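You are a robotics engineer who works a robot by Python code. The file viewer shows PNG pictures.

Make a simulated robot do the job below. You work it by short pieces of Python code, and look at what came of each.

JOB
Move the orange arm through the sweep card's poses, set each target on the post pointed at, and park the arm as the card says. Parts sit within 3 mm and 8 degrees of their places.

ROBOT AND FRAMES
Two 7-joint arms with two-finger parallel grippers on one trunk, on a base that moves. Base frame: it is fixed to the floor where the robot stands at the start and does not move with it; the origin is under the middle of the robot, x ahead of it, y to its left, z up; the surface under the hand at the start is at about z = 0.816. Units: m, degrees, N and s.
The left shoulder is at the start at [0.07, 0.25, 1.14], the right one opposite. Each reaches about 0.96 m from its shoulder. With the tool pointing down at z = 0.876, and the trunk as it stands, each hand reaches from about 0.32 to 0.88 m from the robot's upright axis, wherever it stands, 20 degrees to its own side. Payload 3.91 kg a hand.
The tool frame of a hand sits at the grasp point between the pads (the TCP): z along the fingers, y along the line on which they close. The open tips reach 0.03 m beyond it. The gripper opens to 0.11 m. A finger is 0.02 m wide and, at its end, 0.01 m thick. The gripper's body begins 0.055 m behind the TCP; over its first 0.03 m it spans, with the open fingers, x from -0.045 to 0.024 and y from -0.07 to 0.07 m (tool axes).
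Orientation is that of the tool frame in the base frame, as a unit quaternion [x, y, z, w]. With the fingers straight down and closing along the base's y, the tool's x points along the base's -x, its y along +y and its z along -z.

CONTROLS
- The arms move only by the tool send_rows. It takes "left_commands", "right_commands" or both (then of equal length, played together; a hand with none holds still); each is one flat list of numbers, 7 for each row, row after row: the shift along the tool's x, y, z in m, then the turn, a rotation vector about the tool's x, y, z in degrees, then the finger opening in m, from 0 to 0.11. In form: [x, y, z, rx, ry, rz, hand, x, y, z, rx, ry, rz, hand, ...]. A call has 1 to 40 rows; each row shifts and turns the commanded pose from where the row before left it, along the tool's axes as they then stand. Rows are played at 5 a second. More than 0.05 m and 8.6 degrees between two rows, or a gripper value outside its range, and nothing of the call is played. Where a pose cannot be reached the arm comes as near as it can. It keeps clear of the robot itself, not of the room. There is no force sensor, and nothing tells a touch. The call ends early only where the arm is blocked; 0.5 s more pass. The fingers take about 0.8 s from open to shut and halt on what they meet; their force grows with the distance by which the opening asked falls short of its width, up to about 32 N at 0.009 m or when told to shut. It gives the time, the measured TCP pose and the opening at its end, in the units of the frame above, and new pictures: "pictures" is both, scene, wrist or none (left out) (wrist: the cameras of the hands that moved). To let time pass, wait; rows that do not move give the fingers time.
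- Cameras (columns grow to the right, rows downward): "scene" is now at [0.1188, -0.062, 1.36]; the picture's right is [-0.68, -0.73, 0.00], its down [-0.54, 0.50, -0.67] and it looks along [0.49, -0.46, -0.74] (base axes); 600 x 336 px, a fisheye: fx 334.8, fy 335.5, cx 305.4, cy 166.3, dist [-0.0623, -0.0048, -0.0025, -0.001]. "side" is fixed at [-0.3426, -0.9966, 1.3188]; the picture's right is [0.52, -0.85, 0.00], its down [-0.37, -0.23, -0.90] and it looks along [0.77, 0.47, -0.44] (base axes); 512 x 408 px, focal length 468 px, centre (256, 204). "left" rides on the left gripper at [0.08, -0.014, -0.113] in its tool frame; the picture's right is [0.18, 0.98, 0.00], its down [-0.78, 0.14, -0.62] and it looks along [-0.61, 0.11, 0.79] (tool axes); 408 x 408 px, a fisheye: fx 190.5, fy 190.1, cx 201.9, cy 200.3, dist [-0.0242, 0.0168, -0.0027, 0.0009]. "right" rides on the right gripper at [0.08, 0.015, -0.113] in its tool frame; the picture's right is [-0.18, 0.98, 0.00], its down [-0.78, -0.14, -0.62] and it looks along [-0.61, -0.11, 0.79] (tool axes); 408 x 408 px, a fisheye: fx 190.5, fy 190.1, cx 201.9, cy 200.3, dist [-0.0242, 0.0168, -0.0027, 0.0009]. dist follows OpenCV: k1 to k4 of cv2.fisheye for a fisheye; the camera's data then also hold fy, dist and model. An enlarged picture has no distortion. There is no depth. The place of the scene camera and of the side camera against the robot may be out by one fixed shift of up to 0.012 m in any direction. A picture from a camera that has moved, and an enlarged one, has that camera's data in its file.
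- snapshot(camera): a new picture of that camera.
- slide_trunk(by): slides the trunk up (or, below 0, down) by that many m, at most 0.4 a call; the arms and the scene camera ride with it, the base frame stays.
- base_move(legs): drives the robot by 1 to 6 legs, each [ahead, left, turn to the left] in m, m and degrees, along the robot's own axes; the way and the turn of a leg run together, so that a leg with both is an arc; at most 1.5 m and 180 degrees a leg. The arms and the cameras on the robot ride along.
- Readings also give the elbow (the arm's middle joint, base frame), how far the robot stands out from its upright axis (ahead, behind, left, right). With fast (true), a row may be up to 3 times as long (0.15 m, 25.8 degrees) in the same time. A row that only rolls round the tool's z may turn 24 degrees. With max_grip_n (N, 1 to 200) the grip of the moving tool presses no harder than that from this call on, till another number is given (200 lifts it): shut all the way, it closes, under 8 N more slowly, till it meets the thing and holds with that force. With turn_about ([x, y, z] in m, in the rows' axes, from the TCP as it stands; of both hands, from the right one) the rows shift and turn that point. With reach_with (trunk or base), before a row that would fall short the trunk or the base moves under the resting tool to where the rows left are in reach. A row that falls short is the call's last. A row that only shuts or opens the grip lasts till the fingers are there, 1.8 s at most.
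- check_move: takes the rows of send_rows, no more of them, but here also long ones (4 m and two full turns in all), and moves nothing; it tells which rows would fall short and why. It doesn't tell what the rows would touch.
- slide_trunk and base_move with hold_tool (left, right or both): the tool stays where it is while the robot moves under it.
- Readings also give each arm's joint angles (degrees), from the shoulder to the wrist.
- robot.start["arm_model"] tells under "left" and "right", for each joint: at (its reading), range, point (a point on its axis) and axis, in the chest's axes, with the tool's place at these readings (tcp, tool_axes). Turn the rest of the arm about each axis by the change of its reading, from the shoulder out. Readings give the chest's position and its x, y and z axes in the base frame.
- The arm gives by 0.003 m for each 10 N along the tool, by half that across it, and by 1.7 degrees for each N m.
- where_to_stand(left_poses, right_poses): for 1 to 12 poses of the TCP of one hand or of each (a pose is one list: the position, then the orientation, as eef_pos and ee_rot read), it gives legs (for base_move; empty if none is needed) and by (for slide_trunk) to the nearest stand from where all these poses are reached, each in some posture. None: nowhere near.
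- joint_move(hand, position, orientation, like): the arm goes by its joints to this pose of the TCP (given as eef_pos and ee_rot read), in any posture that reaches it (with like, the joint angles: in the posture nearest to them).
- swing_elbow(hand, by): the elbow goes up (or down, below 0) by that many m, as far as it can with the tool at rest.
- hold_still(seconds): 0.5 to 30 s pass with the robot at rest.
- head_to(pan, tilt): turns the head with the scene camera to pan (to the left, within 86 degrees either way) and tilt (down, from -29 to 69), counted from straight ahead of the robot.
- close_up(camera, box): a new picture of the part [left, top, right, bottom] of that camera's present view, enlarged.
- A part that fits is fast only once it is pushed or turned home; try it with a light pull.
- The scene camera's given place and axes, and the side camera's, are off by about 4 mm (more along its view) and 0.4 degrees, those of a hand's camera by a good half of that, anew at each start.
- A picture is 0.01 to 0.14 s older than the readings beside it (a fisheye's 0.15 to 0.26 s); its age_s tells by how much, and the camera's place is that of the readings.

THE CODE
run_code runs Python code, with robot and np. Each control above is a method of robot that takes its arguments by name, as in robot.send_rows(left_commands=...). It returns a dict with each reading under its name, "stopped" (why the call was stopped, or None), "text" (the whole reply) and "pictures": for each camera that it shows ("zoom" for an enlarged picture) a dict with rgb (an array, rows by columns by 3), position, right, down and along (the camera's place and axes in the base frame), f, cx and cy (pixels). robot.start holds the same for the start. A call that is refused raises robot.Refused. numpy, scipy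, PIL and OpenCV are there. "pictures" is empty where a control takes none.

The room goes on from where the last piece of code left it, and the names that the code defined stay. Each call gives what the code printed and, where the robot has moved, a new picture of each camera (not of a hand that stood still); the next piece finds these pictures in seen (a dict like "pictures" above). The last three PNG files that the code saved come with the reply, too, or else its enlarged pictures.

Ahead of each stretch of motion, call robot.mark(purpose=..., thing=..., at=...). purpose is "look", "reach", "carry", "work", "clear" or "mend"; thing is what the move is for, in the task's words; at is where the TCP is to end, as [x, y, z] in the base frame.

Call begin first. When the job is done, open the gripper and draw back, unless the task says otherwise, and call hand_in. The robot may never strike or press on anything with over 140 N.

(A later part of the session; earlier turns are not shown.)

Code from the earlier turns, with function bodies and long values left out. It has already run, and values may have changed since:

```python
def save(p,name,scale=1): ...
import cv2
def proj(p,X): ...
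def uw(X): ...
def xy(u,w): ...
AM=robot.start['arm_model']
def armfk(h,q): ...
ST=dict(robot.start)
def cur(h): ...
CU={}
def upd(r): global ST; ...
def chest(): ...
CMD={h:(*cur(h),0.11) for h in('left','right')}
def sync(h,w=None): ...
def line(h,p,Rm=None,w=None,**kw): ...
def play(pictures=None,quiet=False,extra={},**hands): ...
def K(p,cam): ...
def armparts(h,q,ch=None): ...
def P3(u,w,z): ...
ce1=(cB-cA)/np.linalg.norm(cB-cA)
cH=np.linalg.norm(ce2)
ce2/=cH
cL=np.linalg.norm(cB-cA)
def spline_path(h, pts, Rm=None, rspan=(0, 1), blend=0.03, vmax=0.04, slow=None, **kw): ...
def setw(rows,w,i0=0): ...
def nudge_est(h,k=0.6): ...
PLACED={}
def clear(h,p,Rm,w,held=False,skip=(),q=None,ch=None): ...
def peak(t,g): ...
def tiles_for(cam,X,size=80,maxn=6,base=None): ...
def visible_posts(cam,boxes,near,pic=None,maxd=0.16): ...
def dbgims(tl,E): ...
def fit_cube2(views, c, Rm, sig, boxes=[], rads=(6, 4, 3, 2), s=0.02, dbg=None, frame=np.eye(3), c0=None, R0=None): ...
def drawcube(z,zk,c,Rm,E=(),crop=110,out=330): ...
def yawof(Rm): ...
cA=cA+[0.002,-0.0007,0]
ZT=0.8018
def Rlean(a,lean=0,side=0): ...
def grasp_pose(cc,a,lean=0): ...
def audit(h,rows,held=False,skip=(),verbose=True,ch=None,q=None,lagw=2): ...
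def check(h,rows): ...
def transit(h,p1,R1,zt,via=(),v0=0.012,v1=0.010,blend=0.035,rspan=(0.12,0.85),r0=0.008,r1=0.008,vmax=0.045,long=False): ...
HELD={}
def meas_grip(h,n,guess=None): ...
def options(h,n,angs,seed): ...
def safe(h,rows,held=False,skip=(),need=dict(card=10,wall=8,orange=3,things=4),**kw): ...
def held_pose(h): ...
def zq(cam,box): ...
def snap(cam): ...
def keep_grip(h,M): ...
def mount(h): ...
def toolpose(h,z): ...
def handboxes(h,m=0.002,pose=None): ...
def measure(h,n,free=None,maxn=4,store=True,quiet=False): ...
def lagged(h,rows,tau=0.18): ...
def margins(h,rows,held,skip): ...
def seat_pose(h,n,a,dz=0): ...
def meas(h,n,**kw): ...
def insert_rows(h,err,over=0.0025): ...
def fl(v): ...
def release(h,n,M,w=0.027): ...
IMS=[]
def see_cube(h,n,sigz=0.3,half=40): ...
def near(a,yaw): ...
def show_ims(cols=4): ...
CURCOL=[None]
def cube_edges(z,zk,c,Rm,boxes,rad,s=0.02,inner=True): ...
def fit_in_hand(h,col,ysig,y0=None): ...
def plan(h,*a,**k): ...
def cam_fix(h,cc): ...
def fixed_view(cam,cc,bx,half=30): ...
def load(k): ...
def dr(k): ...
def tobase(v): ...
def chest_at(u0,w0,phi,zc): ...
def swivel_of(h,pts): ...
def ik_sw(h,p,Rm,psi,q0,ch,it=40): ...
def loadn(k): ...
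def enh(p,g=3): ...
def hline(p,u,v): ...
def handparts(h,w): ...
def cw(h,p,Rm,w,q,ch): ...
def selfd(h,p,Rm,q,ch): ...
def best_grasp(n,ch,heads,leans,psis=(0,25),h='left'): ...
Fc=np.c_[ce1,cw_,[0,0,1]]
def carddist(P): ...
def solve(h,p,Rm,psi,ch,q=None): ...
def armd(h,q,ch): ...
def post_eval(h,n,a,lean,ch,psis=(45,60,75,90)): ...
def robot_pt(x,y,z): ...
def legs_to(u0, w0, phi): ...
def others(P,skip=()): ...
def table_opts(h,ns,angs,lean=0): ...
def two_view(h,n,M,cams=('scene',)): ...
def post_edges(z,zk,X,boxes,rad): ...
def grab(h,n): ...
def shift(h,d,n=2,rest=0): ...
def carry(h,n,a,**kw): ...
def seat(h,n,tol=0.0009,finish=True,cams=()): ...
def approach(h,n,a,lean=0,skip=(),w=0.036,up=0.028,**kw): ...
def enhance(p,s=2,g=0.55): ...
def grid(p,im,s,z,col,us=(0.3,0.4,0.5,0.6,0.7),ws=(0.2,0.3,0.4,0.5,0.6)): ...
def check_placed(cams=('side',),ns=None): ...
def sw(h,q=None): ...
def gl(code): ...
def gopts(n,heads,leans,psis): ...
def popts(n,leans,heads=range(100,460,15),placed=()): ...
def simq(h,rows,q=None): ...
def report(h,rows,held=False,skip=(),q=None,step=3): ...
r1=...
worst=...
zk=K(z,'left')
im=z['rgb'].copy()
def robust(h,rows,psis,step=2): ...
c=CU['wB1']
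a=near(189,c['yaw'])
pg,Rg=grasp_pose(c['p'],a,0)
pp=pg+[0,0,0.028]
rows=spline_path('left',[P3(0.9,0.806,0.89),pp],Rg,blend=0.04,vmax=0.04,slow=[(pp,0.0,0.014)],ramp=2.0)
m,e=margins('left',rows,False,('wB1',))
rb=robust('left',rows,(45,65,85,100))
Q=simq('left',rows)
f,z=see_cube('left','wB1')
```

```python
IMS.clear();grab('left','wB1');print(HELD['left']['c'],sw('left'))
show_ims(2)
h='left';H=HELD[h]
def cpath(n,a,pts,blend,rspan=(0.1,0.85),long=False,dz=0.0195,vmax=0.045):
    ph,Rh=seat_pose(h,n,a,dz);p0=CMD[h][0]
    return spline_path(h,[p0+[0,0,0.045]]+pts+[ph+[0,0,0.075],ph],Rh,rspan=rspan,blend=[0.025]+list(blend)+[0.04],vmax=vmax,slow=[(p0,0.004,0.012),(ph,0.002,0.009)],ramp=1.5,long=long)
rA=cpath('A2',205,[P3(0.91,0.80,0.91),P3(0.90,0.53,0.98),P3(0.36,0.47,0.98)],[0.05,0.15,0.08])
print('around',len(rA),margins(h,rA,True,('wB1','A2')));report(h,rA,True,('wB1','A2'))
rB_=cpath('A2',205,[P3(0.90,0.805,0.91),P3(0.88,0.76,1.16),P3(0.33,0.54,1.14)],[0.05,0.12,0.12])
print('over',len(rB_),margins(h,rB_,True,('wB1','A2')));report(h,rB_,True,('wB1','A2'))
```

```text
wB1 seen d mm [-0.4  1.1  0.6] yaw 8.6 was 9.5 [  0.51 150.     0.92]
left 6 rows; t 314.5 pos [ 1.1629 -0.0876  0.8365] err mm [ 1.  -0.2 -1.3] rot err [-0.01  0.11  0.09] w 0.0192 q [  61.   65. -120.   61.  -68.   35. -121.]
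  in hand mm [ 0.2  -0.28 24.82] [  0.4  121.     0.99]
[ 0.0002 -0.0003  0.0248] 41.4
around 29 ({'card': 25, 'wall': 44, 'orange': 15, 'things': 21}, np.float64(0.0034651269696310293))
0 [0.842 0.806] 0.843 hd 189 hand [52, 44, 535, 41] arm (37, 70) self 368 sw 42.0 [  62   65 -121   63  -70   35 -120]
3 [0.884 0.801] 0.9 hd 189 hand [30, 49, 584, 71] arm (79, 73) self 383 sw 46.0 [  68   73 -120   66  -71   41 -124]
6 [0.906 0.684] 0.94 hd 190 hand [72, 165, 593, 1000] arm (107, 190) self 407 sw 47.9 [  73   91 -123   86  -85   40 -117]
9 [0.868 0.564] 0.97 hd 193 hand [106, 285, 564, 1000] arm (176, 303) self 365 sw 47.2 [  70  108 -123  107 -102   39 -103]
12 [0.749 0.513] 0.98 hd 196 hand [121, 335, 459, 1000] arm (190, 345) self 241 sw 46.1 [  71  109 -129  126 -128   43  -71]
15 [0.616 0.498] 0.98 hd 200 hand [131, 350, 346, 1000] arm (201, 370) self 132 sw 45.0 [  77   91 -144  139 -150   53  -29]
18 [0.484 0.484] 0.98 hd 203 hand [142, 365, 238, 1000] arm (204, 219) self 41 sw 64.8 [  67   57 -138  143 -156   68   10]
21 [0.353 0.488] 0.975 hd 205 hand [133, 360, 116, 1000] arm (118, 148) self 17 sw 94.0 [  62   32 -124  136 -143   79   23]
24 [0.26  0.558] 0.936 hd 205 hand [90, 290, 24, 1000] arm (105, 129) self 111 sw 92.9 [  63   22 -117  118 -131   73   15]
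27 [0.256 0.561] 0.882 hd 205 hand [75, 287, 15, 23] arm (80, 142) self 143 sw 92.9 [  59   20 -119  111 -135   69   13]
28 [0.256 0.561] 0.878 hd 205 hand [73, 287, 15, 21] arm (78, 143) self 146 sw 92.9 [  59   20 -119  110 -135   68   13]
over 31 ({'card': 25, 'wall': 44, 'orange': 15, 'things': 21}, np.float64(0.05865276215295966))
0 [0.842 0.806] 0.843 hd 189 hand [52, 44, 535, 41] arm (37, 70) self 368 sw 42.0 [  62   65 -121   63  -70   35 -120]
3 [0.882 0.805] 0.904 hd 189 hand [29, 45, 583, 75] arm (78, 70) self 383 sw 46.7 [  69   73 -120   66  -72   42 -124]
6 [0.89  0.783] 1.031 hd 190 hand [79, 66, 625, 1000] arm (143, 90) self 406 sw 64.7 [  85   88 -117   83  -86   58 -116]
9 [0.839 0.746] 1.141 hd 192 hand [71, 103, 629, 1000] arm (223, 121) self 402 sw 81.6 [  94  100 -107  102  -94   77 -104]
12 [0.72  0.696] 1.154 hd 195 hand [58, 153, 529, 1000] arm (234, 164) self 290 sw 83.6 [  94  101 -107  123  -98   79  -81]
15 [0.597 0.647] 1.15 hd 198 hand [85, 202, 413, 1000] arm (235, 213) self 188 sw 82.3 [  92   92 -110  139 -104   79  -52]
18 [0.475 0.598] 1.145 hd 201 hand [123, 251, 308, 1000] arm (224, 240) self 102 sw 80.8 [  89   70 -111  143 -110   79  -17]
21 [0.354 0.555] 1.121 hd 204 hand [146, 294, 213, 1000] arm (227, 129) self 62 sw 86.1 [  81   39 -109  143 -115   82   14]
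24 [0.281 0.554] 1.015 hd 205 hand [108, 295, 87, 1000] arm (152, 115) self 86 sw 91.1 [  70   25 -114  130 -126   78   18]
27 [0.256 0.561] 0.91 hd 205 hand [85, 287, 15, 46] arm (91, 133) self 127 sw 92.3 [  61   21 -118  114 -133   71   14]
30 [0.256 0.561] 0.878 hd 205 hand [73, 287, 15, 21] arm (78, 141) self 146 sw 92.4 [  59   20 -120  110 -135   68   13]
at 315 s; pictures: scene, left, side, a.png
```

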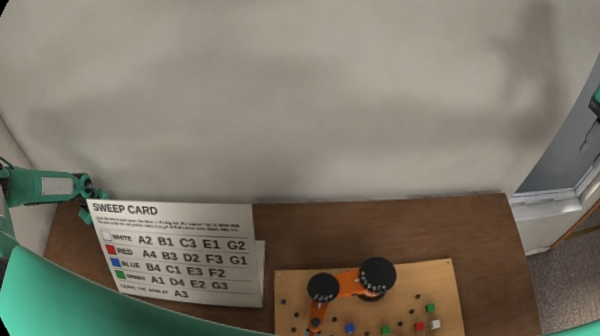

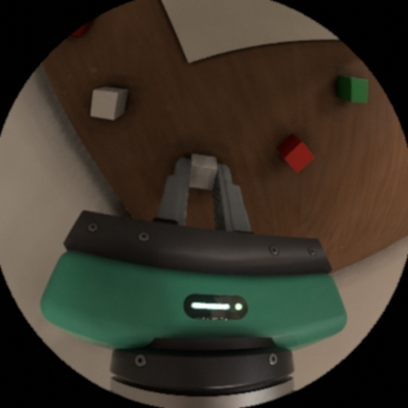

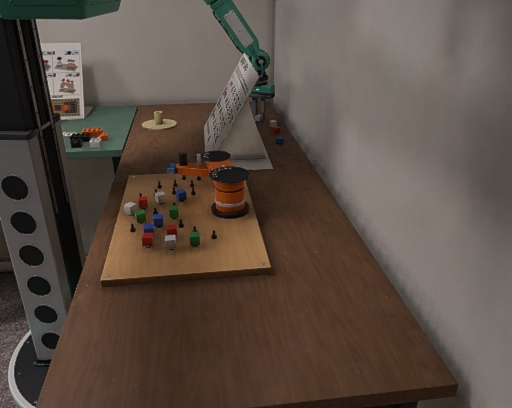

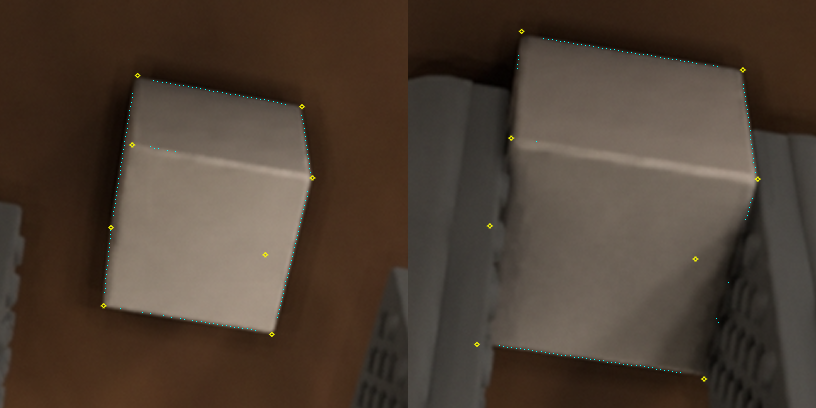

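```python
def brief(rows,held,skip,q=None):
    Q=simq(h,rows,q);m,e=margins(h,rows,held,skip) if q is None else audit(h,rows,held,skip,verbose=False,q=q)
    sd_=min(selfd(h,r[0],r[1],qq,chest()) for r,qq in zip(rows,Q))
    dq=np.abs(np.diff(Q,axis=0)).max(0)
    return '%d rows %s ik %.4f self %d j4max %d j6max %d j3min %d j5min %d j7 %d..%d sw end %.0f dq %s'%(len(rows),m,e,sd_*1e3,Q[:,3].max(),Q[:,5].max(),Q[:,2].min(),Q[:,4].min(),Q[:,6].min(),Q[:,6].max(),sw(h,Q[-1]),dq.round(0).astype(int))
print(AM['left']['range'])
for wv,zv in[(0.56,0.93),(0.58,0.94),(0.57,0.96)]:
    r=cpath('A2',205,[P3(0.91,0.80,0.90),P3(0.90,wv-0.005,zv),P3(0.36,wv,zv+0.025)],[0.05,0.13,0.08]);print(wv,zv,brief(r,True,('wB1','A2')))
for pts in [[P3(0.90,0.805,0.91),P3(0.88,0.78,1.15),P3(0.36,0.72,1.15)],[P3(0.90,0.805,0.91),P3(0.88,0.78,1.15),P3(0.55,0.73,1.15),P3(0.33,0.6,1.06)]]:
    r=cpath('A2',205,pts,[0.05]+[0.12]*(len(pts)-1));print(brief(r,True,('wB1','A2')))
```

```text
[[-66.0, 170.0], [-23.0, 147.0], [-147.0, 147.0], [2.0, 144.0], [-164.0, 164.0], [-115.0, 115.0], [-172.0, 172.0]]
0.56 0.93 28 rows {'card': 27, 'wall': 44, 'orange': 15, 'things': 21} ik 0.0002 self 81 j4max 132 j6max 76 j3min -130 j5min -144 j7 -126..11 sw end 98 dq [ 3  7  3  8 10  5 13]
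0.58 0.94 27 rows {'card': 27, 'wall': 44, 'orange': 15, 'things': 21} ik 0.0002 self 98 j4max 132 j6max 76 j3min -127 j5min -140 j7 -125..11 sw end 98 dq [ 3  8  3  8 10  4 12]
0.57 0.96 28 rows {'card': 27, 'wall': 44, 'orange': 15, 'things': 21} ik 0.0002 self 84 j4max 136 j6max 76 j3min -128 j5min -140 j7 -125..11 sw end 97 dq [ 3  8  3  8  8  4 12]
31 rows {'card': 23, 'wall': 44, 'orange': 15, 'things': 21} ik 0.0002 self 116 j4max 127 j6max 78 j3min -121 j5min -134 j7 -123..14 sw end 92 dq [6 7 3 7 6 7 9]
30 rows {'card': 25, 'wall': 44, 'orange': 15, 'things': 21} ik 0.0002 self 108 j4max 135 j6max 78 j3min -121 j5min -134 j7 -123..13 sw end 94 dq [ 6  7  3  7  6  7 10]
at 315 s; pictures: none, as the robot has not moved
```

```python
nudge_est(h,0.5)
rows=cpath('A2',205,[P3(0.91,0.80,0.90),P3(0.90,0.565,0.94),P3(0.36,0.57,0.965)],[0.05,0.13,0.08])
report(h,rows,True,('wB1','A2'),step=2)
rb=robust(h,rows[len(rows)//2:],(60,75,90,105,120));print(rb)
t=check(h,rows);m,e=margins(h,rows,True,('wB1','A2'))
ok=t.startswith('every row') and m['card']>=22 and m['orange']>=12 and all(v[0] is None or min(v[0])>20 for k,v in rb.items() if 60<k<120)
if ok:
    robot.mark(purpose='carry',thing='white target to post A2',at=fl(seat_pose(h,'A2',205)[0]))
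    Q=simq(h,rows);play(left=rows+[rows[-1]]*2);print('predicted',Q[-1].round(0),sw(h,Q[-1]),'actual',sw(h),ST['chest position'])
    IMS.clear();M=meas(h,'A2',store=False);IMS.append(M['im']);show_ims(1)
```

```text
0 [0.842 0.806] 0.843 hd 189 hand [52, 44, 536, 41] arm (37, 70) self 368 sw 41.9 [  62   65 -121   62  -69   36 -121]
2 [0.853 0.805] 0.882 hd 189 hand [33, 45, 552, 51] arm (51, 70) self 378 sw 45.4 [  68   70 -122   67  -73   39 -119]
4 [0.908 0.764] 0.906 hd 189 hand [36, 86, 598, 66] arm (98, 109) self 391 sw 44.7 [  68   78 -121   69  -72   40 -126]
6 [0.904 0.676] 0.921 hd 191 hand [70, 174, 586, 1000] arm (104, 199) self 407 sw 44.2 [  70   89 -124   85  -83   37 -117]
8 [0.87  0.596] 0.936 hd 193 hand [72, 253, 555, 1000] arm (135, 270) self 387 sw 43.4 [  68   99 -124  100  -98   35 -103]
10 [0.788 0.567] 0.945 hd 195 hand [61, 282, 481, 1000] arm (133, 292) self 303 sw 44.3 [  67  100 -125  114 -118   37  -78]
12 [0.698 0.567] 0.949 hd 197 hand [58, 282, 400, 1000] arm (127, 293) self 230 sw 47.8 [  69   94 -128  124 -131   44  -54]
14 [0.609 0.568] 0.953 hd 200 hand [58, 281, 323, 1000] arm (127, 299) self 174 sw 53.3 [  69   82 -129  130 -140   51  -32]
16 [0.519 0.569] 0.958 hd 202 hand [57, 280, 253, 1000] arm (127, 266) self 112 sw 64.5 [  67   67 -126  133 -142   60  -13]
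18 [0.429 0.569] 0.962 hd 204 hand [57, 279, 187, 1000] arm (126, 196) self 88 sw 79.0 [  64   51 -121  132 -139   68    0]
20 [0.34  0.568] 0.962 hd 205 hand [57, 281, 100, 1000] arm (125, 153) self 99 sw 90.4 [  63   36 -115  128 -134   74    9]
22 [0.262 0.562] 0.938 hd 205 hand [87, 287, 24, 1000] arm (91, 141) self 114 sw 97.2 [  59   24 -113  118 -132   76   12]
24 [0.256 0.561] 0.893 hd 205 hand [79, 287, 15, 32] arm (77, 151) self 136 sw 97.7 [  56   22 -114  112 -135   72   10]
26 [0.256 0.561] 0.878 hd 205 hand [73, 287, 15, 21] arm (73, 155) self 146 sw 97.7 [  55   22 -115  110 -136   71   10]
{60: ([94, 95], 8), 75: ([85, 101], 8), 90: ([79, 128], 8), 105: ([71, 170], 8), 120: ([72, 230], 8)}
every row is in reach
left 29 rows; t 321.2 pos [ 0.5569 -0.2695  0.8772] err mm [ 2.3  1.  -1. ] rot err [0.18 0.07 0.07] w 0.0192 q [  53.   23. -113.  111. -137.   72.    8.]
predicted [  55.   22. -115.  110. -136.   71.   10.] 97.7 actual 99.9 [0.3672, -0.0309, 1.4256]
  A2 posts 3 d [-0.4 -0.8 -1.1  0.3 -0.1 -0.1] fit [  0.42 144.     0.99] slip [ 0.3 -0.1 -0. ] ERR [ 0.68 -2.12 19.54] tilt [ 0.1 -0.3]
at 321 s; pictures: scene, left, side, a.png
```

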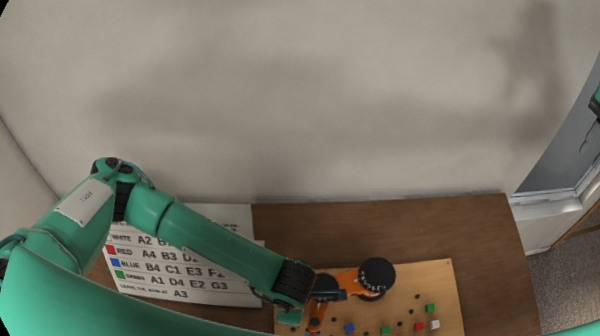

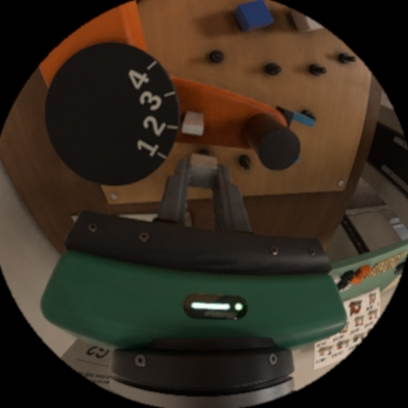

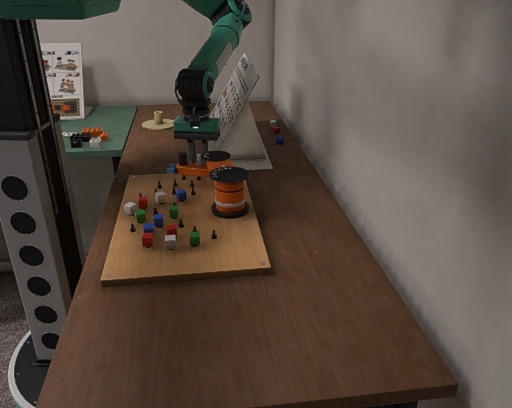

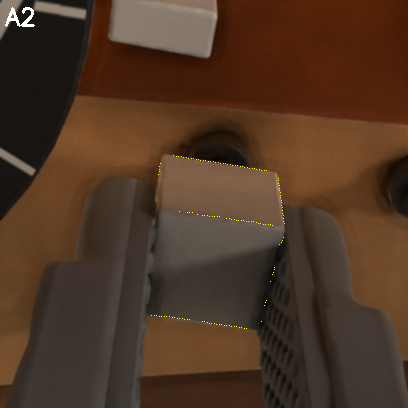

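```python
IMS.clear();M=seat(h,'A2');show_ims(2);print(PLACED['A2'],ST['left_width'],sw(h))
```

```text
A2 posts 3 d [-0.3 -0.8 -1.1  0.3 -0.1 -0.1] fit [  0.44 145.     0.99] slip [ 0.3 -0.1 -0. ] ERR [ 0.68 -2.12 19.55] tilt [ 0.1 -0.3]
  A2 posts 3 d [-0.4 -0.6 -1.   0.2 -0.3 -0.1] fit [  0.43 153.     0.98] slip [ 0.3 -0.1 -0. ] ERR [-0.49 -0.22 14.97] tilt [ 0.1 -0.2]
  A2 posts 2 d [-0.2  0.3 -0.8  0.  -0.  -0.2] fit [  0.37 107.     0.97] slip [-0.  -0.1  0. ] ERR [0.14 0.42 0.8 ] tilt [ 0.2 -0.2]
{'col': 'white', 'yaw': np.float64(24.729294534911617), 'err': array([0.0001, 0.0004, 0.0008])} 0.0266 100.4
at 325 s; pictures: scene, left, side, a.png
```

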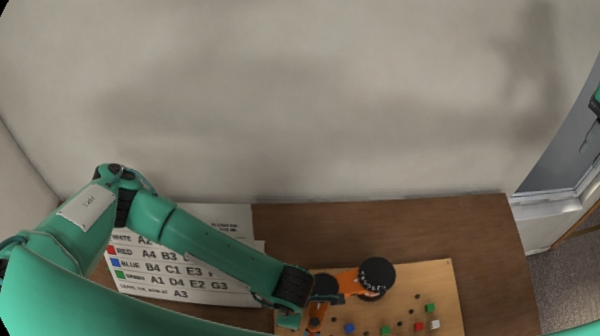

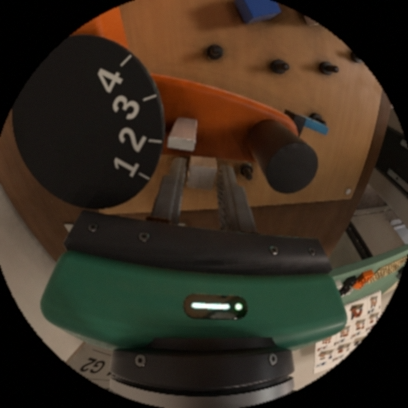

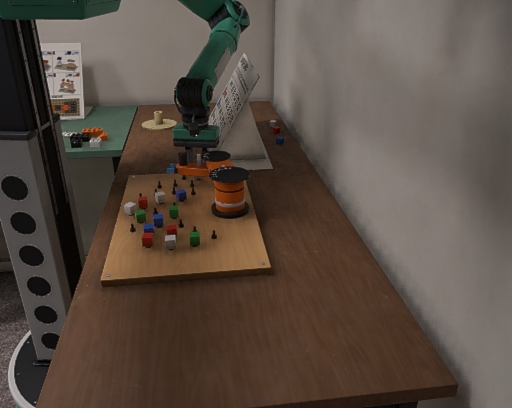

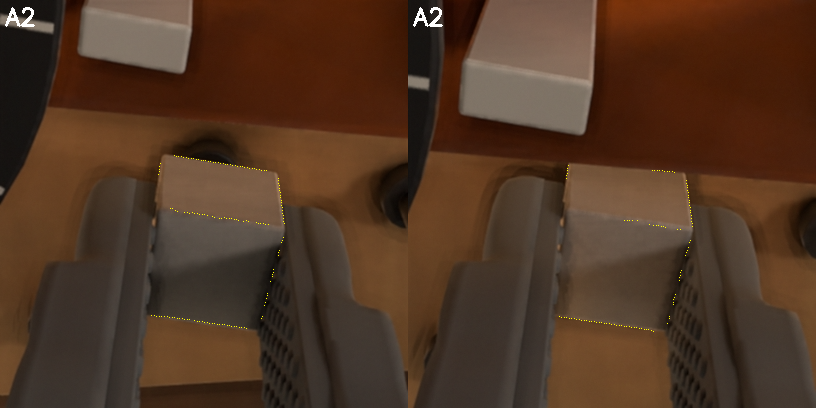

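```python
CU['wB2'].update(p=P3(0.7590,0.8498,ZT+0.01),yaw=1.3);CU['rB'].update(p=P3(0.6798,0.8480,ZT+0.01),yaw=70.1)
def gtab(n,heads,leans,psis=(35,45),ch=None,w=0.034):
    ch=ch or chest();res_=[]
    for a in heads:
        q=None
        for lean in leans:
            p,Rm=grasp_pose(CU[n]['p'],a,lean);c=clear('left',p,Rm,w,skip=(n,));c2=clear('left',p+[0,0,0.028],Rm,w,skip=(n,));o=[]
            for psi in psis:
                q2=solve('left',p,Rm,psi,ch,q)
                if q2 is not None: q=q2
                o.append(None if q2 is None else (*armd('left',q,ch),int(q[2]),int(q[6])))
            print(n,round(a),lean,'hand card',round(min(c['card'],c2['card'])*1e3),'wall',round(c['wall']*1e3),'th',round(c['things']*1e3),o)
gtab('wB2',[171,181,191],[0,4,8,12])
gtab('wB2',[91,101],[0,4,8,12])
gtab('wB2',[361],[-4,-8,-12])
gtab('wB2',[271,281],[-4,-8,-12])
```

```text
wB2 171 0 hand card 38 wall 7 th 38 [(22, 21, -137, -130), (17, 19, -123, -126)]
wB2 171 4 hand card 32 wall 11 th 37 [(14, 26, -139, -119), (8, 25, -124, -117)]
wB2 171 8 hand card 23 wall 15 th 35 [(8, 33, -139, -106), (2, 34, -125, -106)]
wB2 171 12 hand card 14 wall 20 th 33 [(0, 42, -140, -92), (-1, 42, -125, -95)]
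wB2 181 0 hand card 35 wall 2 th 42 [(22, 21, -137, -120), (17, 19, -123, -116)]
wB2 181 4 hand card 36 wall 6 th 41 [(16, 24, -139, -108), (10, 23, -124, -106)]
wB2 181 8 hand card 36 wall 9 th 39 [(11, 30, -140, -96), (4, 30, -125, -96)]
wB2 181 12 hand card 32 wall 13 th 37 [(5, 37, -140, -83), (-1, 37, -126, -85)]
wB2 191 0 hand card 34 wall -1 th 46 [(22, 21, -137, -110), (17, 19, -123, -106)]
wB2 191 4 hand card 34 wall 2 th 46 [(17, 22, -139, -98), (12, 21, -124, -96)]
wB2 191 8 hand card 34 wall 5 th 44 [(13, 25, -140, -86), (7, 25, -125, -86)]
wB2 191 12 hand card 34 wall 8 th 42 [(10, 30, -140, -74), (2, 30, -126, -76)]
wB2 91 0 hand card 38 wall 9 th 38 [(21, 21, -137, 149), (17, 19, -123, 153)]
wB2 91 4 hand card 38 wall 13 th 39 [(14, 35, -137, 146), (6, 32, -122, 150)]
wB2 91 8 hand card 38 wall 18 th 39 [(7, 50, -136, 140), (6, 46, -121, 146)]
wB2 91 12 hand card 38 wall 22 th 38 [(3, 57, -135, 133), (2, 62, -119, 141)]
wB2 101 0 hand card 34 wall 16 th 36 [(21, 21, -137, 159), (17, 19, -123, 163)]
wB2 101 4 hand card 33 wall 21 th 37 [(14, 35, -137, 158), (5, 32, -122, 162)]
wB2 101 8 hand card 33 wall 26 th 37 [(4, 50, -137, 155), (5, 47, -121, 160)]
wB2 101 12 hand card 34 wall 31 th 36 [(1, 67, -136, 150), (-3, 61, -120, 158)]
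wB2 361 -4 hand card 36 wall 6 th 41 [(16, 24, -139, 70), (10, 23, -124, 73)]
wB2 361 -8 hand card 36 wall 9 th 39 [(11, 30, -140, 83), (4, 30, -125, 83)]
wB2 361 -12 hand card 36 wall 13 th 37 [(5, 37, -140, 96), (-1, 37, -126, 94)]
wB2 271 -4 hand card 38 wall -27 th 39 [(15, 35, -137, -33), (6, 32, -122, -29)]
wB2 271 -8 hand card 38 wall -18 th 39 [(7, 50, -136, -39), (6, 46, -121, -33)]
wB2 271 -12 hand card 38 wall -9 th 38 [(3, 57, -135, -46), (2, 62, -119, -38)]
wB2 281 -4 hand card 41 wall -31 th 37 [(14, 35, -137, -21), (5, 32, -122, -17)]
wB2 281 -8 hand card 41 wall -21 th 37 [(5, 50, -137, -24), (5, 46, -121, -19)]
wB2 281 -12 hand card 41 wall -11 th 36 [(1, 66, -136, -29), (-3, 61, -120, -21)]
at 325 s; pictures: none, as the robot has not moved
```

```python
print(ST['trunk travel left (down, up)'],ST['robot x, y, heading'],uw(ST['chest position']),ST['stands out'])
c0,Rc0=chest()
for dz in(0.07,):
    chh=(c0+[0,0,dz],Rc0)
    gtab('wB2',[181],[0,4,8,12],psis=(25,35,45),ch=chh)
    gtab('wB2',[91.3,96],[0,4,8],psis=(25,35,45),ch=chh)
    gtab('rB',[160,155],[-4,0,4,8],psis=(25,35,45),ch=chh)
    gtab('bB',[183.3],[0,4,8],psis=(25,35,45),ch=chh)
    gtab('bB',[93.3],[0,4],psis=(25,35,45),ch=chh)
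print('now')
gtab('rB',[160,155],[-4,0,4],psis=(35,45));gtab('bB',[183.3],[0,4,8],psis=(35,45,55))
```

```text
[-0.861, 0.079] [0.3688, -0.0264, -60.9] [0.2638 0.2571] [0.505, 0.29, 0.463, 0.718]
wB2 181 0 hand card 35 wall 2 th 42 [(25, 22, -139, -135), (21, 26, -127, -129), (17, 25, -114, -125)]
wB2 181 4 hand card 36 wall 6 th 41 [(21, 33, -141, -123), (15, 29, -128, -118), (10, 28, -115, -115)]
wB2 181 8 hand card 36 wall 9 th 39 [(14, 34, -142, -108), (11, 32, -129, -105), (5, 32, -116, -104)]
wB2 181 12 hand card 32 wall 13 th 37 [(7, 37, -143, -90), (4, 37, -130, -90), (1, 38, -117, -92)]
wB2 91 0 hand card 38 wall 9 th 38 [(25, 22, -139, 135), (21, 26, -127, 140), (17, 25, -114, 144)]
wB2 91 4 hand card 38 wall 13 th 39 [(17, 30, -139, 129), (12, 35, -126, 136), (8, 38, -113, 140)]
wB2 91 8 hand card 38 wall 18 th 39 [(8, 38, -138, 120), (8, 43, -125, 129), (1, 47, -111, 135)]
wB2 96 0 hand card 39 wall 12 th 37 [(25, 22, -139, 139), (21, 26, -127, 145), (17, 25, -114, 149)]
wB2 96 4 hand card 40 wall 17 th 38 [(16, 31, -139, 134), (11, 36, -126, 141), (8, 39, -113, 146)]
wB2 96 8 hand card 40 wall 21 th 37 [(6, 40, -138, 127), (7, 45, -125, 136), (1, 49, -112, 142)]
rB 160 -4 hand card 39 wall 8 th 35 [None, (36, 10, -133, -141), (30, 8, -121, -137)]
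rB 160 0 hand card 29 wall 16 th 36 [None, (27, 17, -134, -132), (23, 16, -122, -128)]
rB 160 4 hand card 18 wall 21 th 37 [None, (20, 26, -135, -119), (14, 26, -123, -118)]
rB 160 8 hand card 7 wall 26 th 37 [None, (9, 36, -136, -104), (6, 36, -123, -106)]
rB 155 -4 hand card 35 wall 9 th 34 [None, (36, 9, -134, -146), (30, 7, -121, -142)]
rB 155 0 hand card 24 wall 18 th 35 [None, (27, 17, -134, -137), (23, 16, -122, -133)]
rB 155 4 hand card 12 wall 24 th 36 [None, (19, 27, -135, -125), (13, 27, -122, -123)]
rB 155 8 hand card 2 wall 30 th 36 [None, (8, 38, -136, -110), (4, 38, -123, -111)]
bB 183 0 hand card 24 wall 13 th 80 [None, (31, 21, -142, -82), (26, 21, -131, -81)]
bB 183 4 hand card 21 wall 17 th 81 [None, (26, 31, -143, -69), (21, 30, -132, -70)]
bB 183 8 hand card 17 wall 20 th 81 [None, (19, 43, -144, -57), (14, 42, -133, -60)]
bB 93 0 hand card 6 wall 22 th 72 [None, None, None]
bB 93 4 hand card -4 wall 27 th 70 [None, (21, 33, -142, -168), (17, 33, -131, -167)]
now
rB 160 -4 hand card 39 wall 8 th 35 [(37, 5, -142, -133), (29, 3, -129, -129)]
rB 160 0 hand card 29 wall 16 th 36 [(28, 14, -143, -123), (22, 13, -130, -120)]
rB 160 4 hand card 18 wall 21 th 37 [(20, 24, -144, -111), (14, 24, -130, -110)]
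rB 155 -4 hand card 35 wall 9 th 34 [(37, 4, -142, -137), (30, 2, -129, -133)]
rB 155 0 hand card 24 wall 18 th 35 [(28, 14, -143, -128), (22, 13, -130, -125)]
rB 155 4 hand card 12 wall 24 th 36 [(20, 25, -144, -116), (13, 25, -130, -116)]
bB 183 0 hand card 24 wall 13 th 80 [None, (27, 21, -137, -74), (20, 21, -124, -75)]
bB 183 4 hand card 21 wall 17 th 81 [None, (21, 32, -137, -64), (14, 31, -125, -67)]
bB 183 8 hand card 17 wall 20 th 81 [None, (16, 43, -138, -56), (9, 42, -126, -59)]
at 325 s; pictures: none, as the robot has not moved
```

```python
def apath(pp,Rg,pts,blend,rspan=(0.1,0.85),long=False,w=0.034,vmax=0.045,up=0.105,vend=0.012):
    p0=CMD[h][0]
    r=spline_path(h,[p0+[0,0,up]]+pts+[pp],Rg,rspan=rspan,blend=[0.035]+list(blend),vmax=vmax,slow=[(p0,0.012,0.012),(pp,0.01,vend)],ramp=1.5,long=long)
    i0=next(i for i,x in enumerate(r) if np.linalg.norm(x[0]-p0)>0.12);return setw(r,w,i0)
c=CU['wB2'];a=near(451,c['yaw']);pg,Rg=grasp_pose(c['p'],a,0);c.update(a=a,lean=0)
pp=pg+[0,0,0.028]+np.r_[xy(0,-0.006),0]
rows=apath(pp,Rg,[P3(0.36,0.565,0.97),P3(0.885,0.555,0.94),P3(0.875,0.825,0.905)],[0.08,0.13,0.07],rspan=(0.1,0.92),long=True)
print(brief(rows,False,('wB2','A2')));report(h,rows,False,('wB2','A2'),step=2);t=check(h,rows)
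```

```text
41 rows {'card': 19, 'wall': 15, 'orange': 7, 'things': 11} ik 0.0001 self 83 j4max 134 j6max 79 j3min -113 j5min -142 j7 7..158 sw end 60 dq [3 7 1 6 6 3 9]
0 [0.259 0.559] 0.863 hd 205 hand [68, 290, 11, 11] arm (70, 169) self 154 sw 100.2 [  52   23 -113  108 -138   71    8]
2 [0.259 0.559] 0.895 hd 205 hand [80, 290, 16, 32] arm (74, 160) self 133 sw 100.3 [  54   24 -112  113 -136   74    9]
4 [0.276 0.56 ] 0.961 hd 206 hand [84, 289, 43, 1000] arm (96, 147) self 103 sw 99.1 [  59   28 -110  123 -132   80   11]
6 [0.357 0.564] 0.968 hd 221 hand [59, 288, 123, 1000] arm (130, 181) self 93 sw 94.5 [  57   42 -109  130 -137   78   20]
8 [0.421 0.564] 0.966 hd 237 hand [58, 285, 178, 1000] arm (133, 225) self 84 sw 88.1 [  54   53 -109  133 -140   74   29]
10 [0.476 0.563] 0.963 hd 252 hand [59, 269, 224, 1000] arm (134, 271) self 89 sw 79.8 [  51   63 -107  134 -142   69   37]
12 [0.525 0.562] 0.961 hd 268 hand [62, 254, 260, 1000] arm (134, 311) self 111 sw 70.5 [  49   72 -106  134 -142   64   46]
14 [0.572 0.561] 0.958 hd 284 hand [66, 247, 298, 1000] arm (134, 307) self 144 sw 61.7 [  47   79 -105  133 -141   58   55]
16 [0.618 0.56 ] 0.955 hd 299 hand [66, 247, 338, 1000] arm (134, 305) self 179 sw 54.3 [  45   85 -105  130 -139   52   64]
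18 [0.662 0.559] 0.953 hd 315 hand [68, 249, 380, 1000] arm (134, 303) self 216 sw 48.3 [  45   90 -105  127 -136   46   72]
20 [0.705 0.558] 0.95 hd 331 hand [68, 259, 420, 1000] arm (135, 301) self 255 sw 43.7 [  44   94 -106  123 -132   41   80]
22 [0.749 0.558] 0.948 hd 346 hand [65, 276, 465, 1000] arm (135, 301) self 297 sw 40.1 [  44   97 -106  119 -126   36   87]
24 [0.793 0.56 ] 0.945 hd 2 hand [61, 291, 514, 1000] arm (139, 299) self 342 sw 37.8 [  45   99 -107  113 -117   32   91]
26 [0.836 0.576] 0.94 hd 18 hand [69, 273, 564, 1000] arm (148, 286) self 392 sw 37.5 [  45   99 -107  106 -106   30   94]
28 [0.867 0.61 ] 0.934 hd 34 hand [74, 241, 598, 1000] arm (122, 257) self 406 sw 40.0 [  47   96 -105   98  -95   32   98]
30 [0.88  0.659] 0.927 hd 49 hand [74, 191, 609, 1000] arm (91, 211) self 407 sw 44.4 [  49   91 -103   91  -89   36  108]
32 [0.879 0.716] 0.919 hd 65 hand [62, 133, 607, 1000] arm (71, 156) self 404 sw 49.4 [  51   85 -101   83  -86   40  121]
34 [0.873 0.783] 0.909 hd 81 hand [56, 70, 602, 61] arm (68, 92) self 393 sw 54.4 [ 54  77 -99  72 -82  45 133]
36 [0.817 0.834] 0.886 hd 91 hand [63, 25, 560, 86] arm (43, 37) self 375 sw 58.5 [  55   68 -100   67  -85   47  150]
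38 [0.775 0.841] 0.871 hd 91 hand [46, 17, 523, 60] arm (22, 26) self 367 sw 59.7 [  56   65 -101   69  -89   46  156]
40 [0.759 0.844] 0.866 hd 91 hand [44, 15, 509, 43] arm (19, 22) self 364 sw 60.2 [  56   64 -101   69  -90   46  159]
every row is in reach
at 325 s; pictures: scene, side
```

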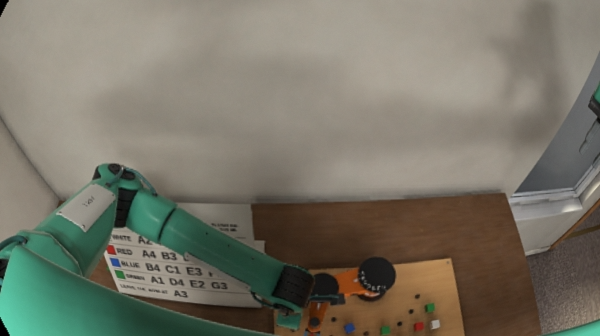

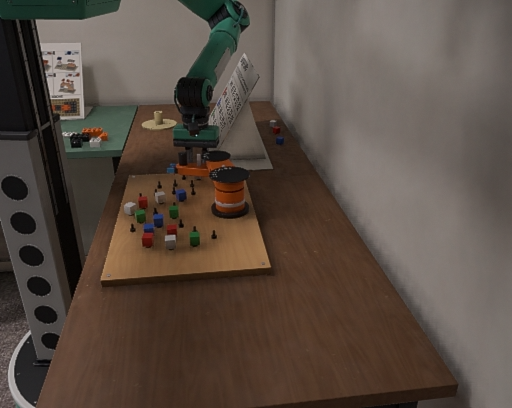

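```python
rows=apath(pp,Rg,[P3(0.36,0.565,0.97),P3(0.885,0.555,0.94),P3(0.875,0.825,0.905)],[0.08,0.13,0.07],rspan=(0.08,0.92),long=True,vend=0.014)
print(brief(rows,False,('wB2','A2')))
rb=robust(h,rows[-8:],(45,60,75,90),step=1);print(rb)
if min(rb[75][0])>=10 and min(rb[90][0])>=3 and len(rows)<=40:
    robot.mark(purpose='reach',thing='white target by the wall',at=fl(pg))
    Q=simq(h,rows);play(left=rows);print('predicted',Q[-1].round(0),sw(h,Q[-1]),'actual',sw(h),ST['chest position'],armd(h,np.array(ST['left_joint angles']),chest()))
```

```text
40 rows {'card': 19, 'wall': 15, 'orange': 7, 'things': 11} ik 0.0002 self 83 j4max 134 j6max 80 j3min -113 j5min -142 j7 7..158 sw end 61 dq [ 2  7  2  6  6  3 10]
{45: ([27, 23], 9), 60: ([19, 22], 9), 75: ([7, 22], 9), 90: ([2, 24], 9)}
at 325 s; pictures: none, as the robot has not moved
```

```python
pp=pg+[0,0,0.048]+np.r_[xy(0.004,-0.006),0]
rows=apath(pp,Rg,[P3(0.36,0.565,0.97),P3(0.885,0.555,0.94),P3(0.875,0.825,0.915)],[0.08,0.13,0.07],rspan=(0.08,0.92),long=True,vend=0.014)
print(brief(rows,False,('wB2','A2')))
rb=robust(h,rows[-8:],(45,60,75,90),step=1);print(rb)
if min(rb[75][0])>=14 and min(rb[90][0])>=8 and len(rows)<=40 and check(h,rows).startswith('every row'):
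    robot.mark(purpose='reach',thing='white target by the wall',at=fl(pg))
    Q=simq(h,rows);play(left=rows);print('predicted',Q[-1].round(0),sw(h,Q[-1]),'actual',sw(h),ST['chest position'],armd(h,np.array(ST['left_joint angles']),chest()))
```

```text
40 rows {'card': 31, 'wall': 15, 'orange': 7, 'things': 11} ik 0.0002 self 83 j4max 134 j6max 80 j3min -113 j5min -142 j7 7..159 sw end 63 dq [2 7 2 6 6 3 9]
{45: ([39, 23], 9), 60: ([32, 22], 9), 75: ([22, 22], 9), 90: ([9, 24], 9)}
every row is in reach
left 40 rows; t 333.6 pos [ 1.1258 -0.166   0.8843] err mm [ 0.5  0.8 -1.5] rot err [ 0.   -0.    0.16] w 0.0336 q [ 57.  67. -99.  72. -91.  48. 160.]
predicted [ 56.  66. -98.  72. -92.  48. 159.] 62.8 actual 62.1 [0.3681, -0.0291, 1.4243] (31, 24)
at 334 s; pictures: scene, left, side
```

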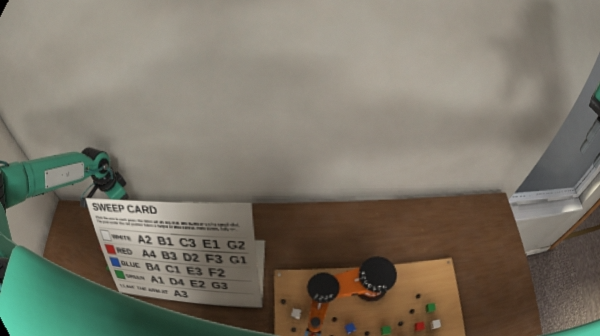

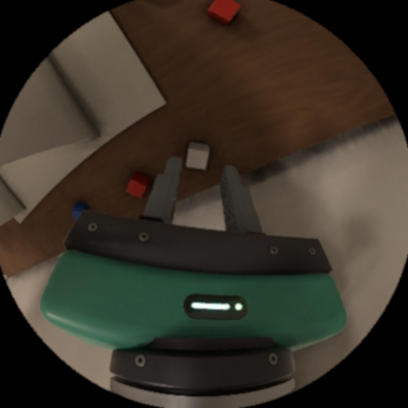

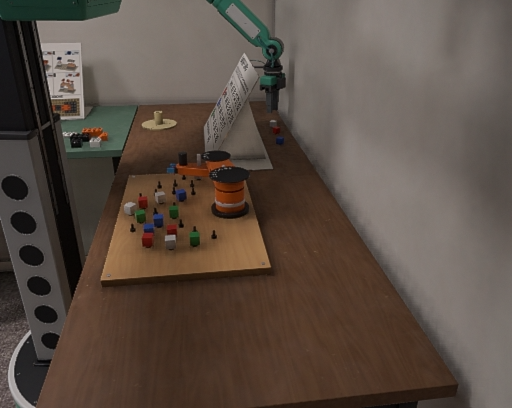

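```python
q=np.array(ST['left_joint angles']);p,Rm=cur(h)
def ov(cam,box,name):
    z=zq(cam,box);zk=K(z,cam);im=cv2.resize(z['rgb'],None,fx=1.6,fy=1.6,interpolation=cv2.INTER_CUBIC)
    q=np.array(ST['left_joint angles']);p,Rm=cur(h)
    parts=dict(armparts(h,q),**{k:v@Rm.T+p for k,v in handparts(h,ST['left_width']).items()})
    for k,P in parts.items():
        uv=proj(zk,P)*1.6;hh=cv2.convexHull(uv.astype(np.float32)).astype(int);cv2.polylines(im,[hh],True,(255,255,0),1)
    cc=np.array([cA,cA+ce1*cL,cA+ce1*cL+ce2*cH,cA+ce2*cH]);cv2.polylines(im,[(proj(zk,cc)*1.6).astype(int)],True,(255,0,255),1)
    save(dict(rgb=im),name,1)
ov('side',[205,10,315,140],'a.png');ov('scene',[10,120,150,240],'b.png')
for psi in(62,50,42,35):
    qq=solve(h,p,Rm,psi,chest(),q);qg=solve(h,pg,Rg,psi-3,chest(),qq)
    print(psi,'elbow z',round((chest()[1]@armfk(h,qq)[2][3]+chest()[0])[2],3),qq.round(0),'at grasp',armd(h,qg,chest()))
print(ST['left_elbow'])
```

```text
62 elbow z 1.323 [  57.   66. -100.   72.  -91.   48.  160.] at grasp (5, 17)
50 elbow z 1.353 [  72.   64. -123.   72.  -81.   41.  159.] at grasp (15, 18)
42 elbow z 1.371 [  79.   61. -136.   72.  -73.   36.  157.] at grasp (20, 19)
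Traceback (most recent call last):
  File "code126", line 13, in <module>
    print(psi,'elbow z',round((chest()[1]@armfk(h,qq)[2][3]+chest()[0])[2],3),qq.round(0),'at grasp',armd(h,qg,chest()))
                                          ~~~~~^^^^^^
  File "code17", line 11, in armfk
    Ri=rotm(a,np.radians(q[i]-m['at'][i]))
                         ~^^^
TypeError: 'NoneType' object is not subscriptable
at 334 s; pictures: a.png, b.png
```

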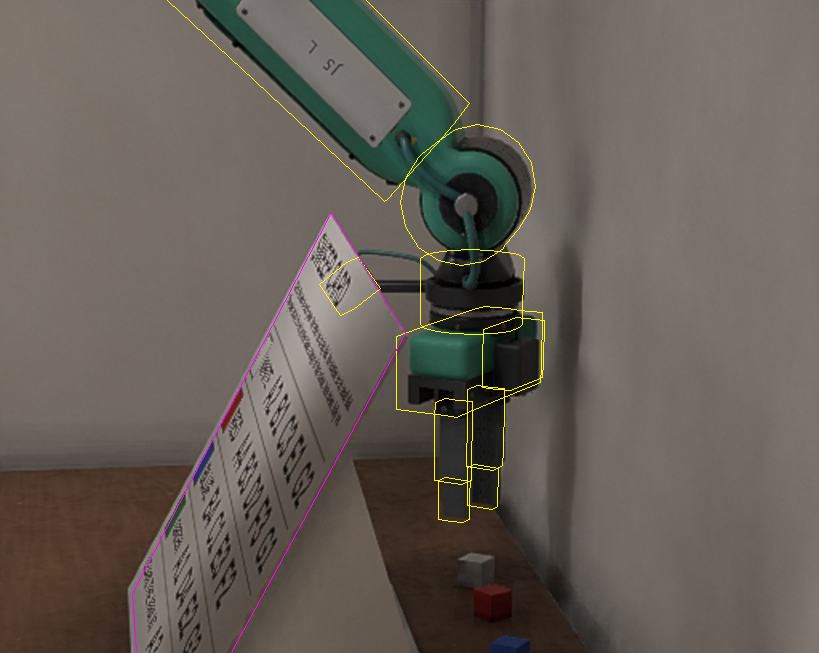

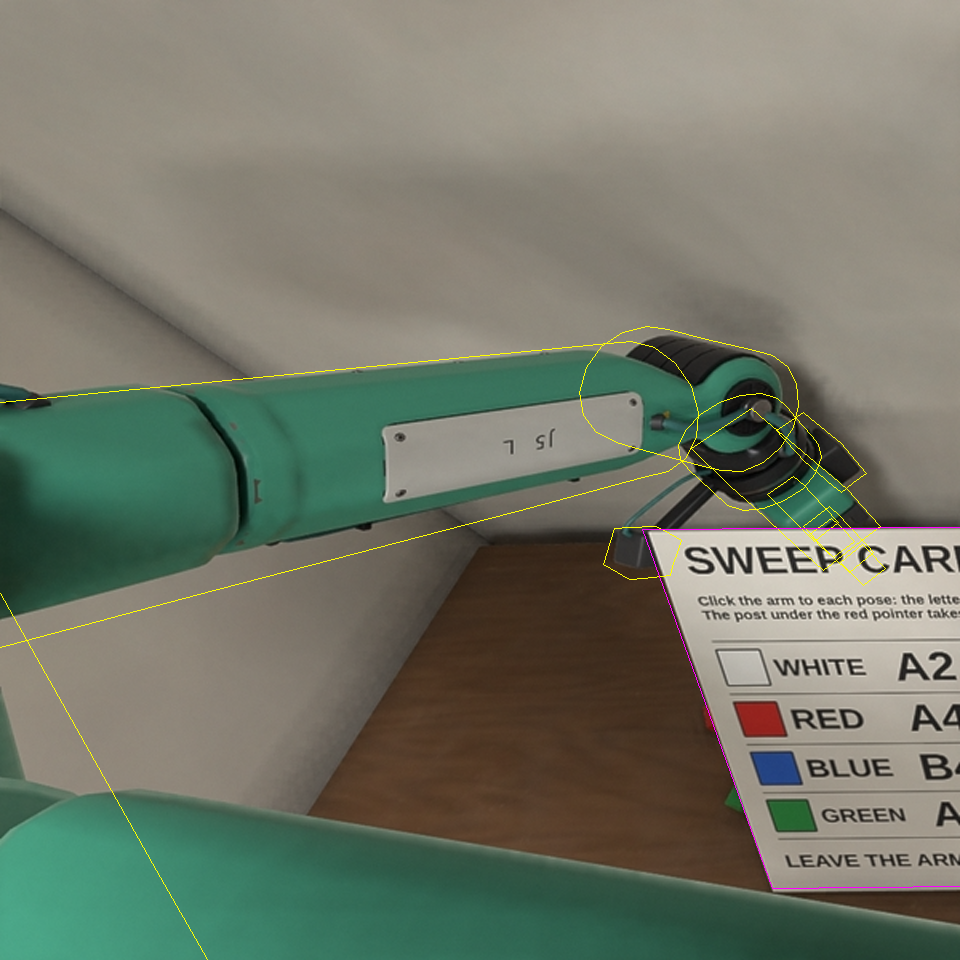

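```python
robot.mark(purpose='reach',thing='white target by the wall',at=fl(pg))
r=upd(robot.swing_elbow(hand='left',by=0.045));sync(h);print(r['stopped'],sw(h),ST['left_joint angles'],cur(h)[0])
rows=line(h,pg,Rg,vmax=0.012,ramp=1.3);m,e=audit(h,rows,False,('wB2',))
assert m['card'][0]>=15 and m['wall'][0]>=8
IMS.clear();grab(h,'wB2');print(HELD[h]['c'],sw(h),armd(h,np.array(ST['left_joint angles']),chest()))
ov('side',[205,10,315,140],'b.png');show_ims(2)
```

```text
None 45.7 [75.1, 62.4, -129.7, 71.7, -77.1, 37.6, 157.7] [ 1.1261 -0.1676  0.8841]
audit 5 rows; min mm (row): {'card': (18, 4), 'wall': (9, 4), 'orange': (511, 4), 'things': (38, 4)} ik 0.0002 q end [  68.   57. -127.   63.  -71.   35.  153.]
  wB2 seen d mm [-3.  -1.1 -0.1] yaw 1.8 was 1.3 [  0.19 120.     1.  ]
left 7 rows; t 337.4 pos [ 1.1229 -0.1738  0.8384] err mm [-0.1  1.2  0.6] rot err [-0.08  0.24  0.  ] w 0.0189 q [  67.   58. -125.   64.  -74.   36.  155.]
  in hand mm [-0.73 -0.3  26.51] [  0.3  118.     0.93]
[-0.0007 -0.0003  0.0265] 44.3 (15, 21)
at 337 s; pictures: scene, left, side, b.png, a.png
```

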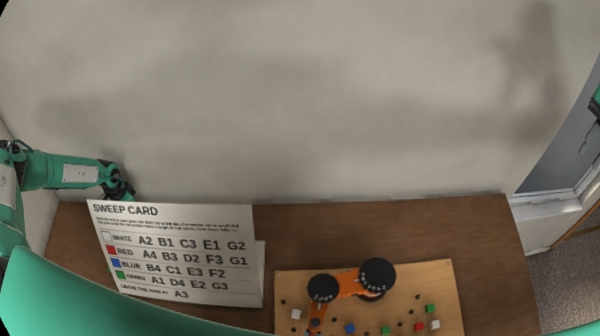

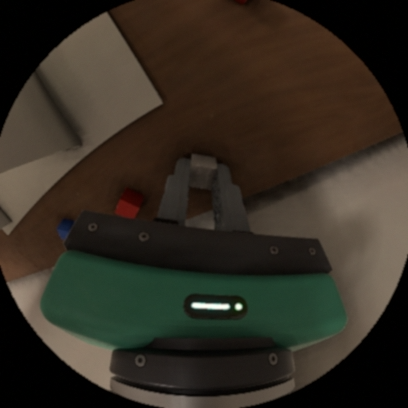

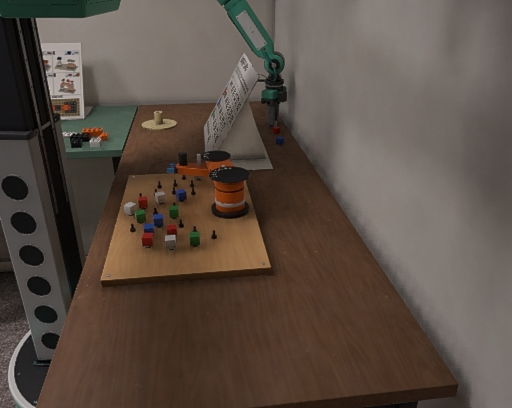

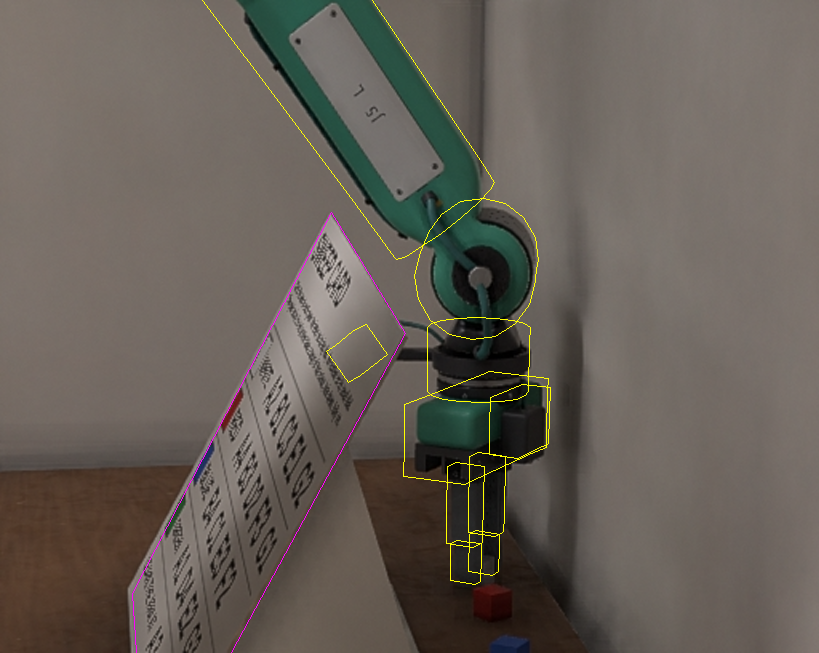

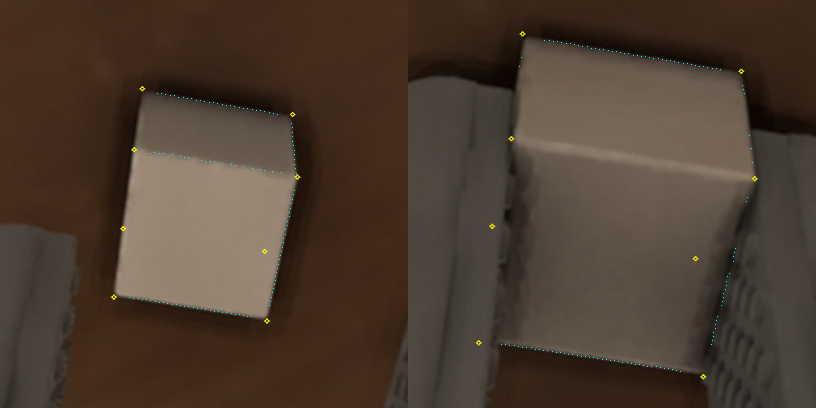

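```python
def cpath2(n,a,pts,blend,rspan=(0.1,0.85),long=False,dz=0.0195,vmax=0.045,top=0.075):
    ph,Rh=seat_pose(h,n,a,dz);p0=CMD[h][0]
    return spline_path(h,pts+[ph+[0,0,top],ph],Rh,rspan=rspan,blend=list(blend)+[0.04],vmax=vmax,slow=[(p0,0.004,0.012),(ph,0.002,0.009)],ramp=1.5,long=long)
def bestheads(n,heads,w=0.027):
    o=[]
    for a in heads:
        p,Rm=seat_pose(h,n,a);c=clear(h,p,Rm,w,skip=(n,HELD[h]['n']));o.append((a,round(c['orange']*1e3,1),round(c['things']*1e3,1),round(c['card']*1e3)))
    print(n,o)
def gocarry(n,a,rows,card=14,wall=8):
    sk=(HELD[h]['n'],n);print(brief(rows,True,sk));m,e=margins(h,rows,True,sk);t=check(h,rows)
    assert t.startswith('every row') and e<0.002 and m['card']>=card and m['wall']>=wall and m['orange']>=8 and m['things']>=4,'too tight'
    robot.mark(purpose='carry',thing=CU[HELD[h]['n']]['col']+' target to post '+n,at=fl(seat_pose(h,n,a)[0]))
    Q=simq(h,rows);play(left=rows+[rows[-1]]*2);print('predicted',Q[-1].round(0),sw(h,Q[-1]),'actual',sw(h))
    IMS.clear();M=meas(h,n,store=False);IMS.append(M['im']);show_ims(1)
bestheads('B1',range(185,230,5))
nudge_est(h,0.5);p0=CMD[h][0];u0,w0=uw(p0)
rows=cpath2('B1',205,[P3(u0+0.003,w0-0.006,0.885),P3(0.875,0.825,0.915),P3(0.885,0.56,0.94),P3(0.36,0.56,0.965)],[0.025,0.07,0.13,0.08],rspan=(0.1,0.92),long=True)
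print(brief(rows,True,('wB2','B1')));report(h,rows,True,('wB2','B1'),step=3)
```

```text
B1 [(185, np.float64(8.1), np.float64(4.5), 91), (190, np.float64(9.4), np.float64(4.7), 91), (195, np.float64(10.2), np.float64(5.0), 90), (200, np.float64(9.8), np.float64(5.6), 88), (205, np.float64(10.1), np.float64(6.2), 85), (210, np.float64(11.2), np.float64(5.4), 80), (215, np.float64(11.2), np.float64(4.7), 77), (220, np.float64(9.0), np.float64(4.2), 74), (225, np.float64(6.9), np.float64(4.0), 72)]
40 rows {'card': 16, 'wall': 11, 'orange': 16, 'things': 11} ik 0.0002 self 74 j4max 133 j6max 69 j3min -129 j5min -144 j7 24..157 sw end 87 dq [ 3  8  1  5  5  2 11]
0 [0.757 0.848] 0.843 hd 92 hand [41, 11, 508, 41] arm (17, 20) self 354 sw 44.6 [  67   58 -125   65  -74   36  155]
3 [0.804 0.836] 0.897 hd 92 hand [58, 23, 549, 98] arm (43, 34) self 372 sw 47.3 [  74   66 -126   70  -76   40  152]
6 [0.877 0.758] 0.921 hd 71 hand [58, 92, 607, 1000] arm (72, 117) self 395 sw 47.0 [  74   80 -125   77  -78   40  125]
9 [0.88  0.668] 0.93 hd 47 hand [73, 182, 610, 1000] arm (87, 202) self 407 sw 46.4 [  74   91 -127   90  -89   38  106]
12 [0.856 0.597] 0.938 hd 23 hand [64, 251, 584, 1000] arm (132, 268) self 400 sw 44.9 [  72   99 -128  101 -101   36   91]
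15 [0.796 0.564] 0.944 hd 359 hand [64, 288, 515, 1000] arm (139, 296) self 347 sw 44.0 [  70  101 -128  113 -116   37   84]
18 [0.728 0.56 ] 0.947 hd 335 hand [68, 261, 442, 1000] arm (133, 299) self 279 sw 45.3 [  69   97 -128  121 -128   40   77]
21 [0.662 0.56 ] 0.951 hd 311 hand [65, 247, 380, 1000] arm (133, 303) self 217 sw 48.1 [  68   90 -128  127 -137   46   69]
24 [0.593 0.56 ] 0.954 hd 287 hand [65, 247, 315, 1000] arm (134, 310) self 160 sw 53.3 [  68   80 -129  131 -142   52   60]
27 [0.521 0.56 ] 0.957 hd 263 hand [65, 260, 256, 1000] arm (135, 265) self 108 sw 61.8 [  68   67 -130  134 -144   59   50]
30 [0.44 0.56] 0.961 hd 239 hand [65, 289, 196, 1000] arm (134, 184) self 78 sw 71.7 [  70   51 -130  133 -142   64   40]
33 [0.341 0.55 ] 0.962 hd 215 hand [73, 302, 107, 1000] arm (139, 122) self 79 sw 79.9 [  72   31 -128  129 -136   68   30]
36 [0.263 0.522] 0.913 hd 205 hand [101, 327, 17, 38] arm (108, 122) self 94 sw 86.7 [  66   16 -128  118 -135   68   26]
39 [0.263 0.522] 0.88 hd 205 hand [90, 327, 16, 11] arm (93, 130) self 120 sw 86.9 [  63   15 -129  114 -137   65   25]
at 337 s; pictures: none, as the robot has not moved
```

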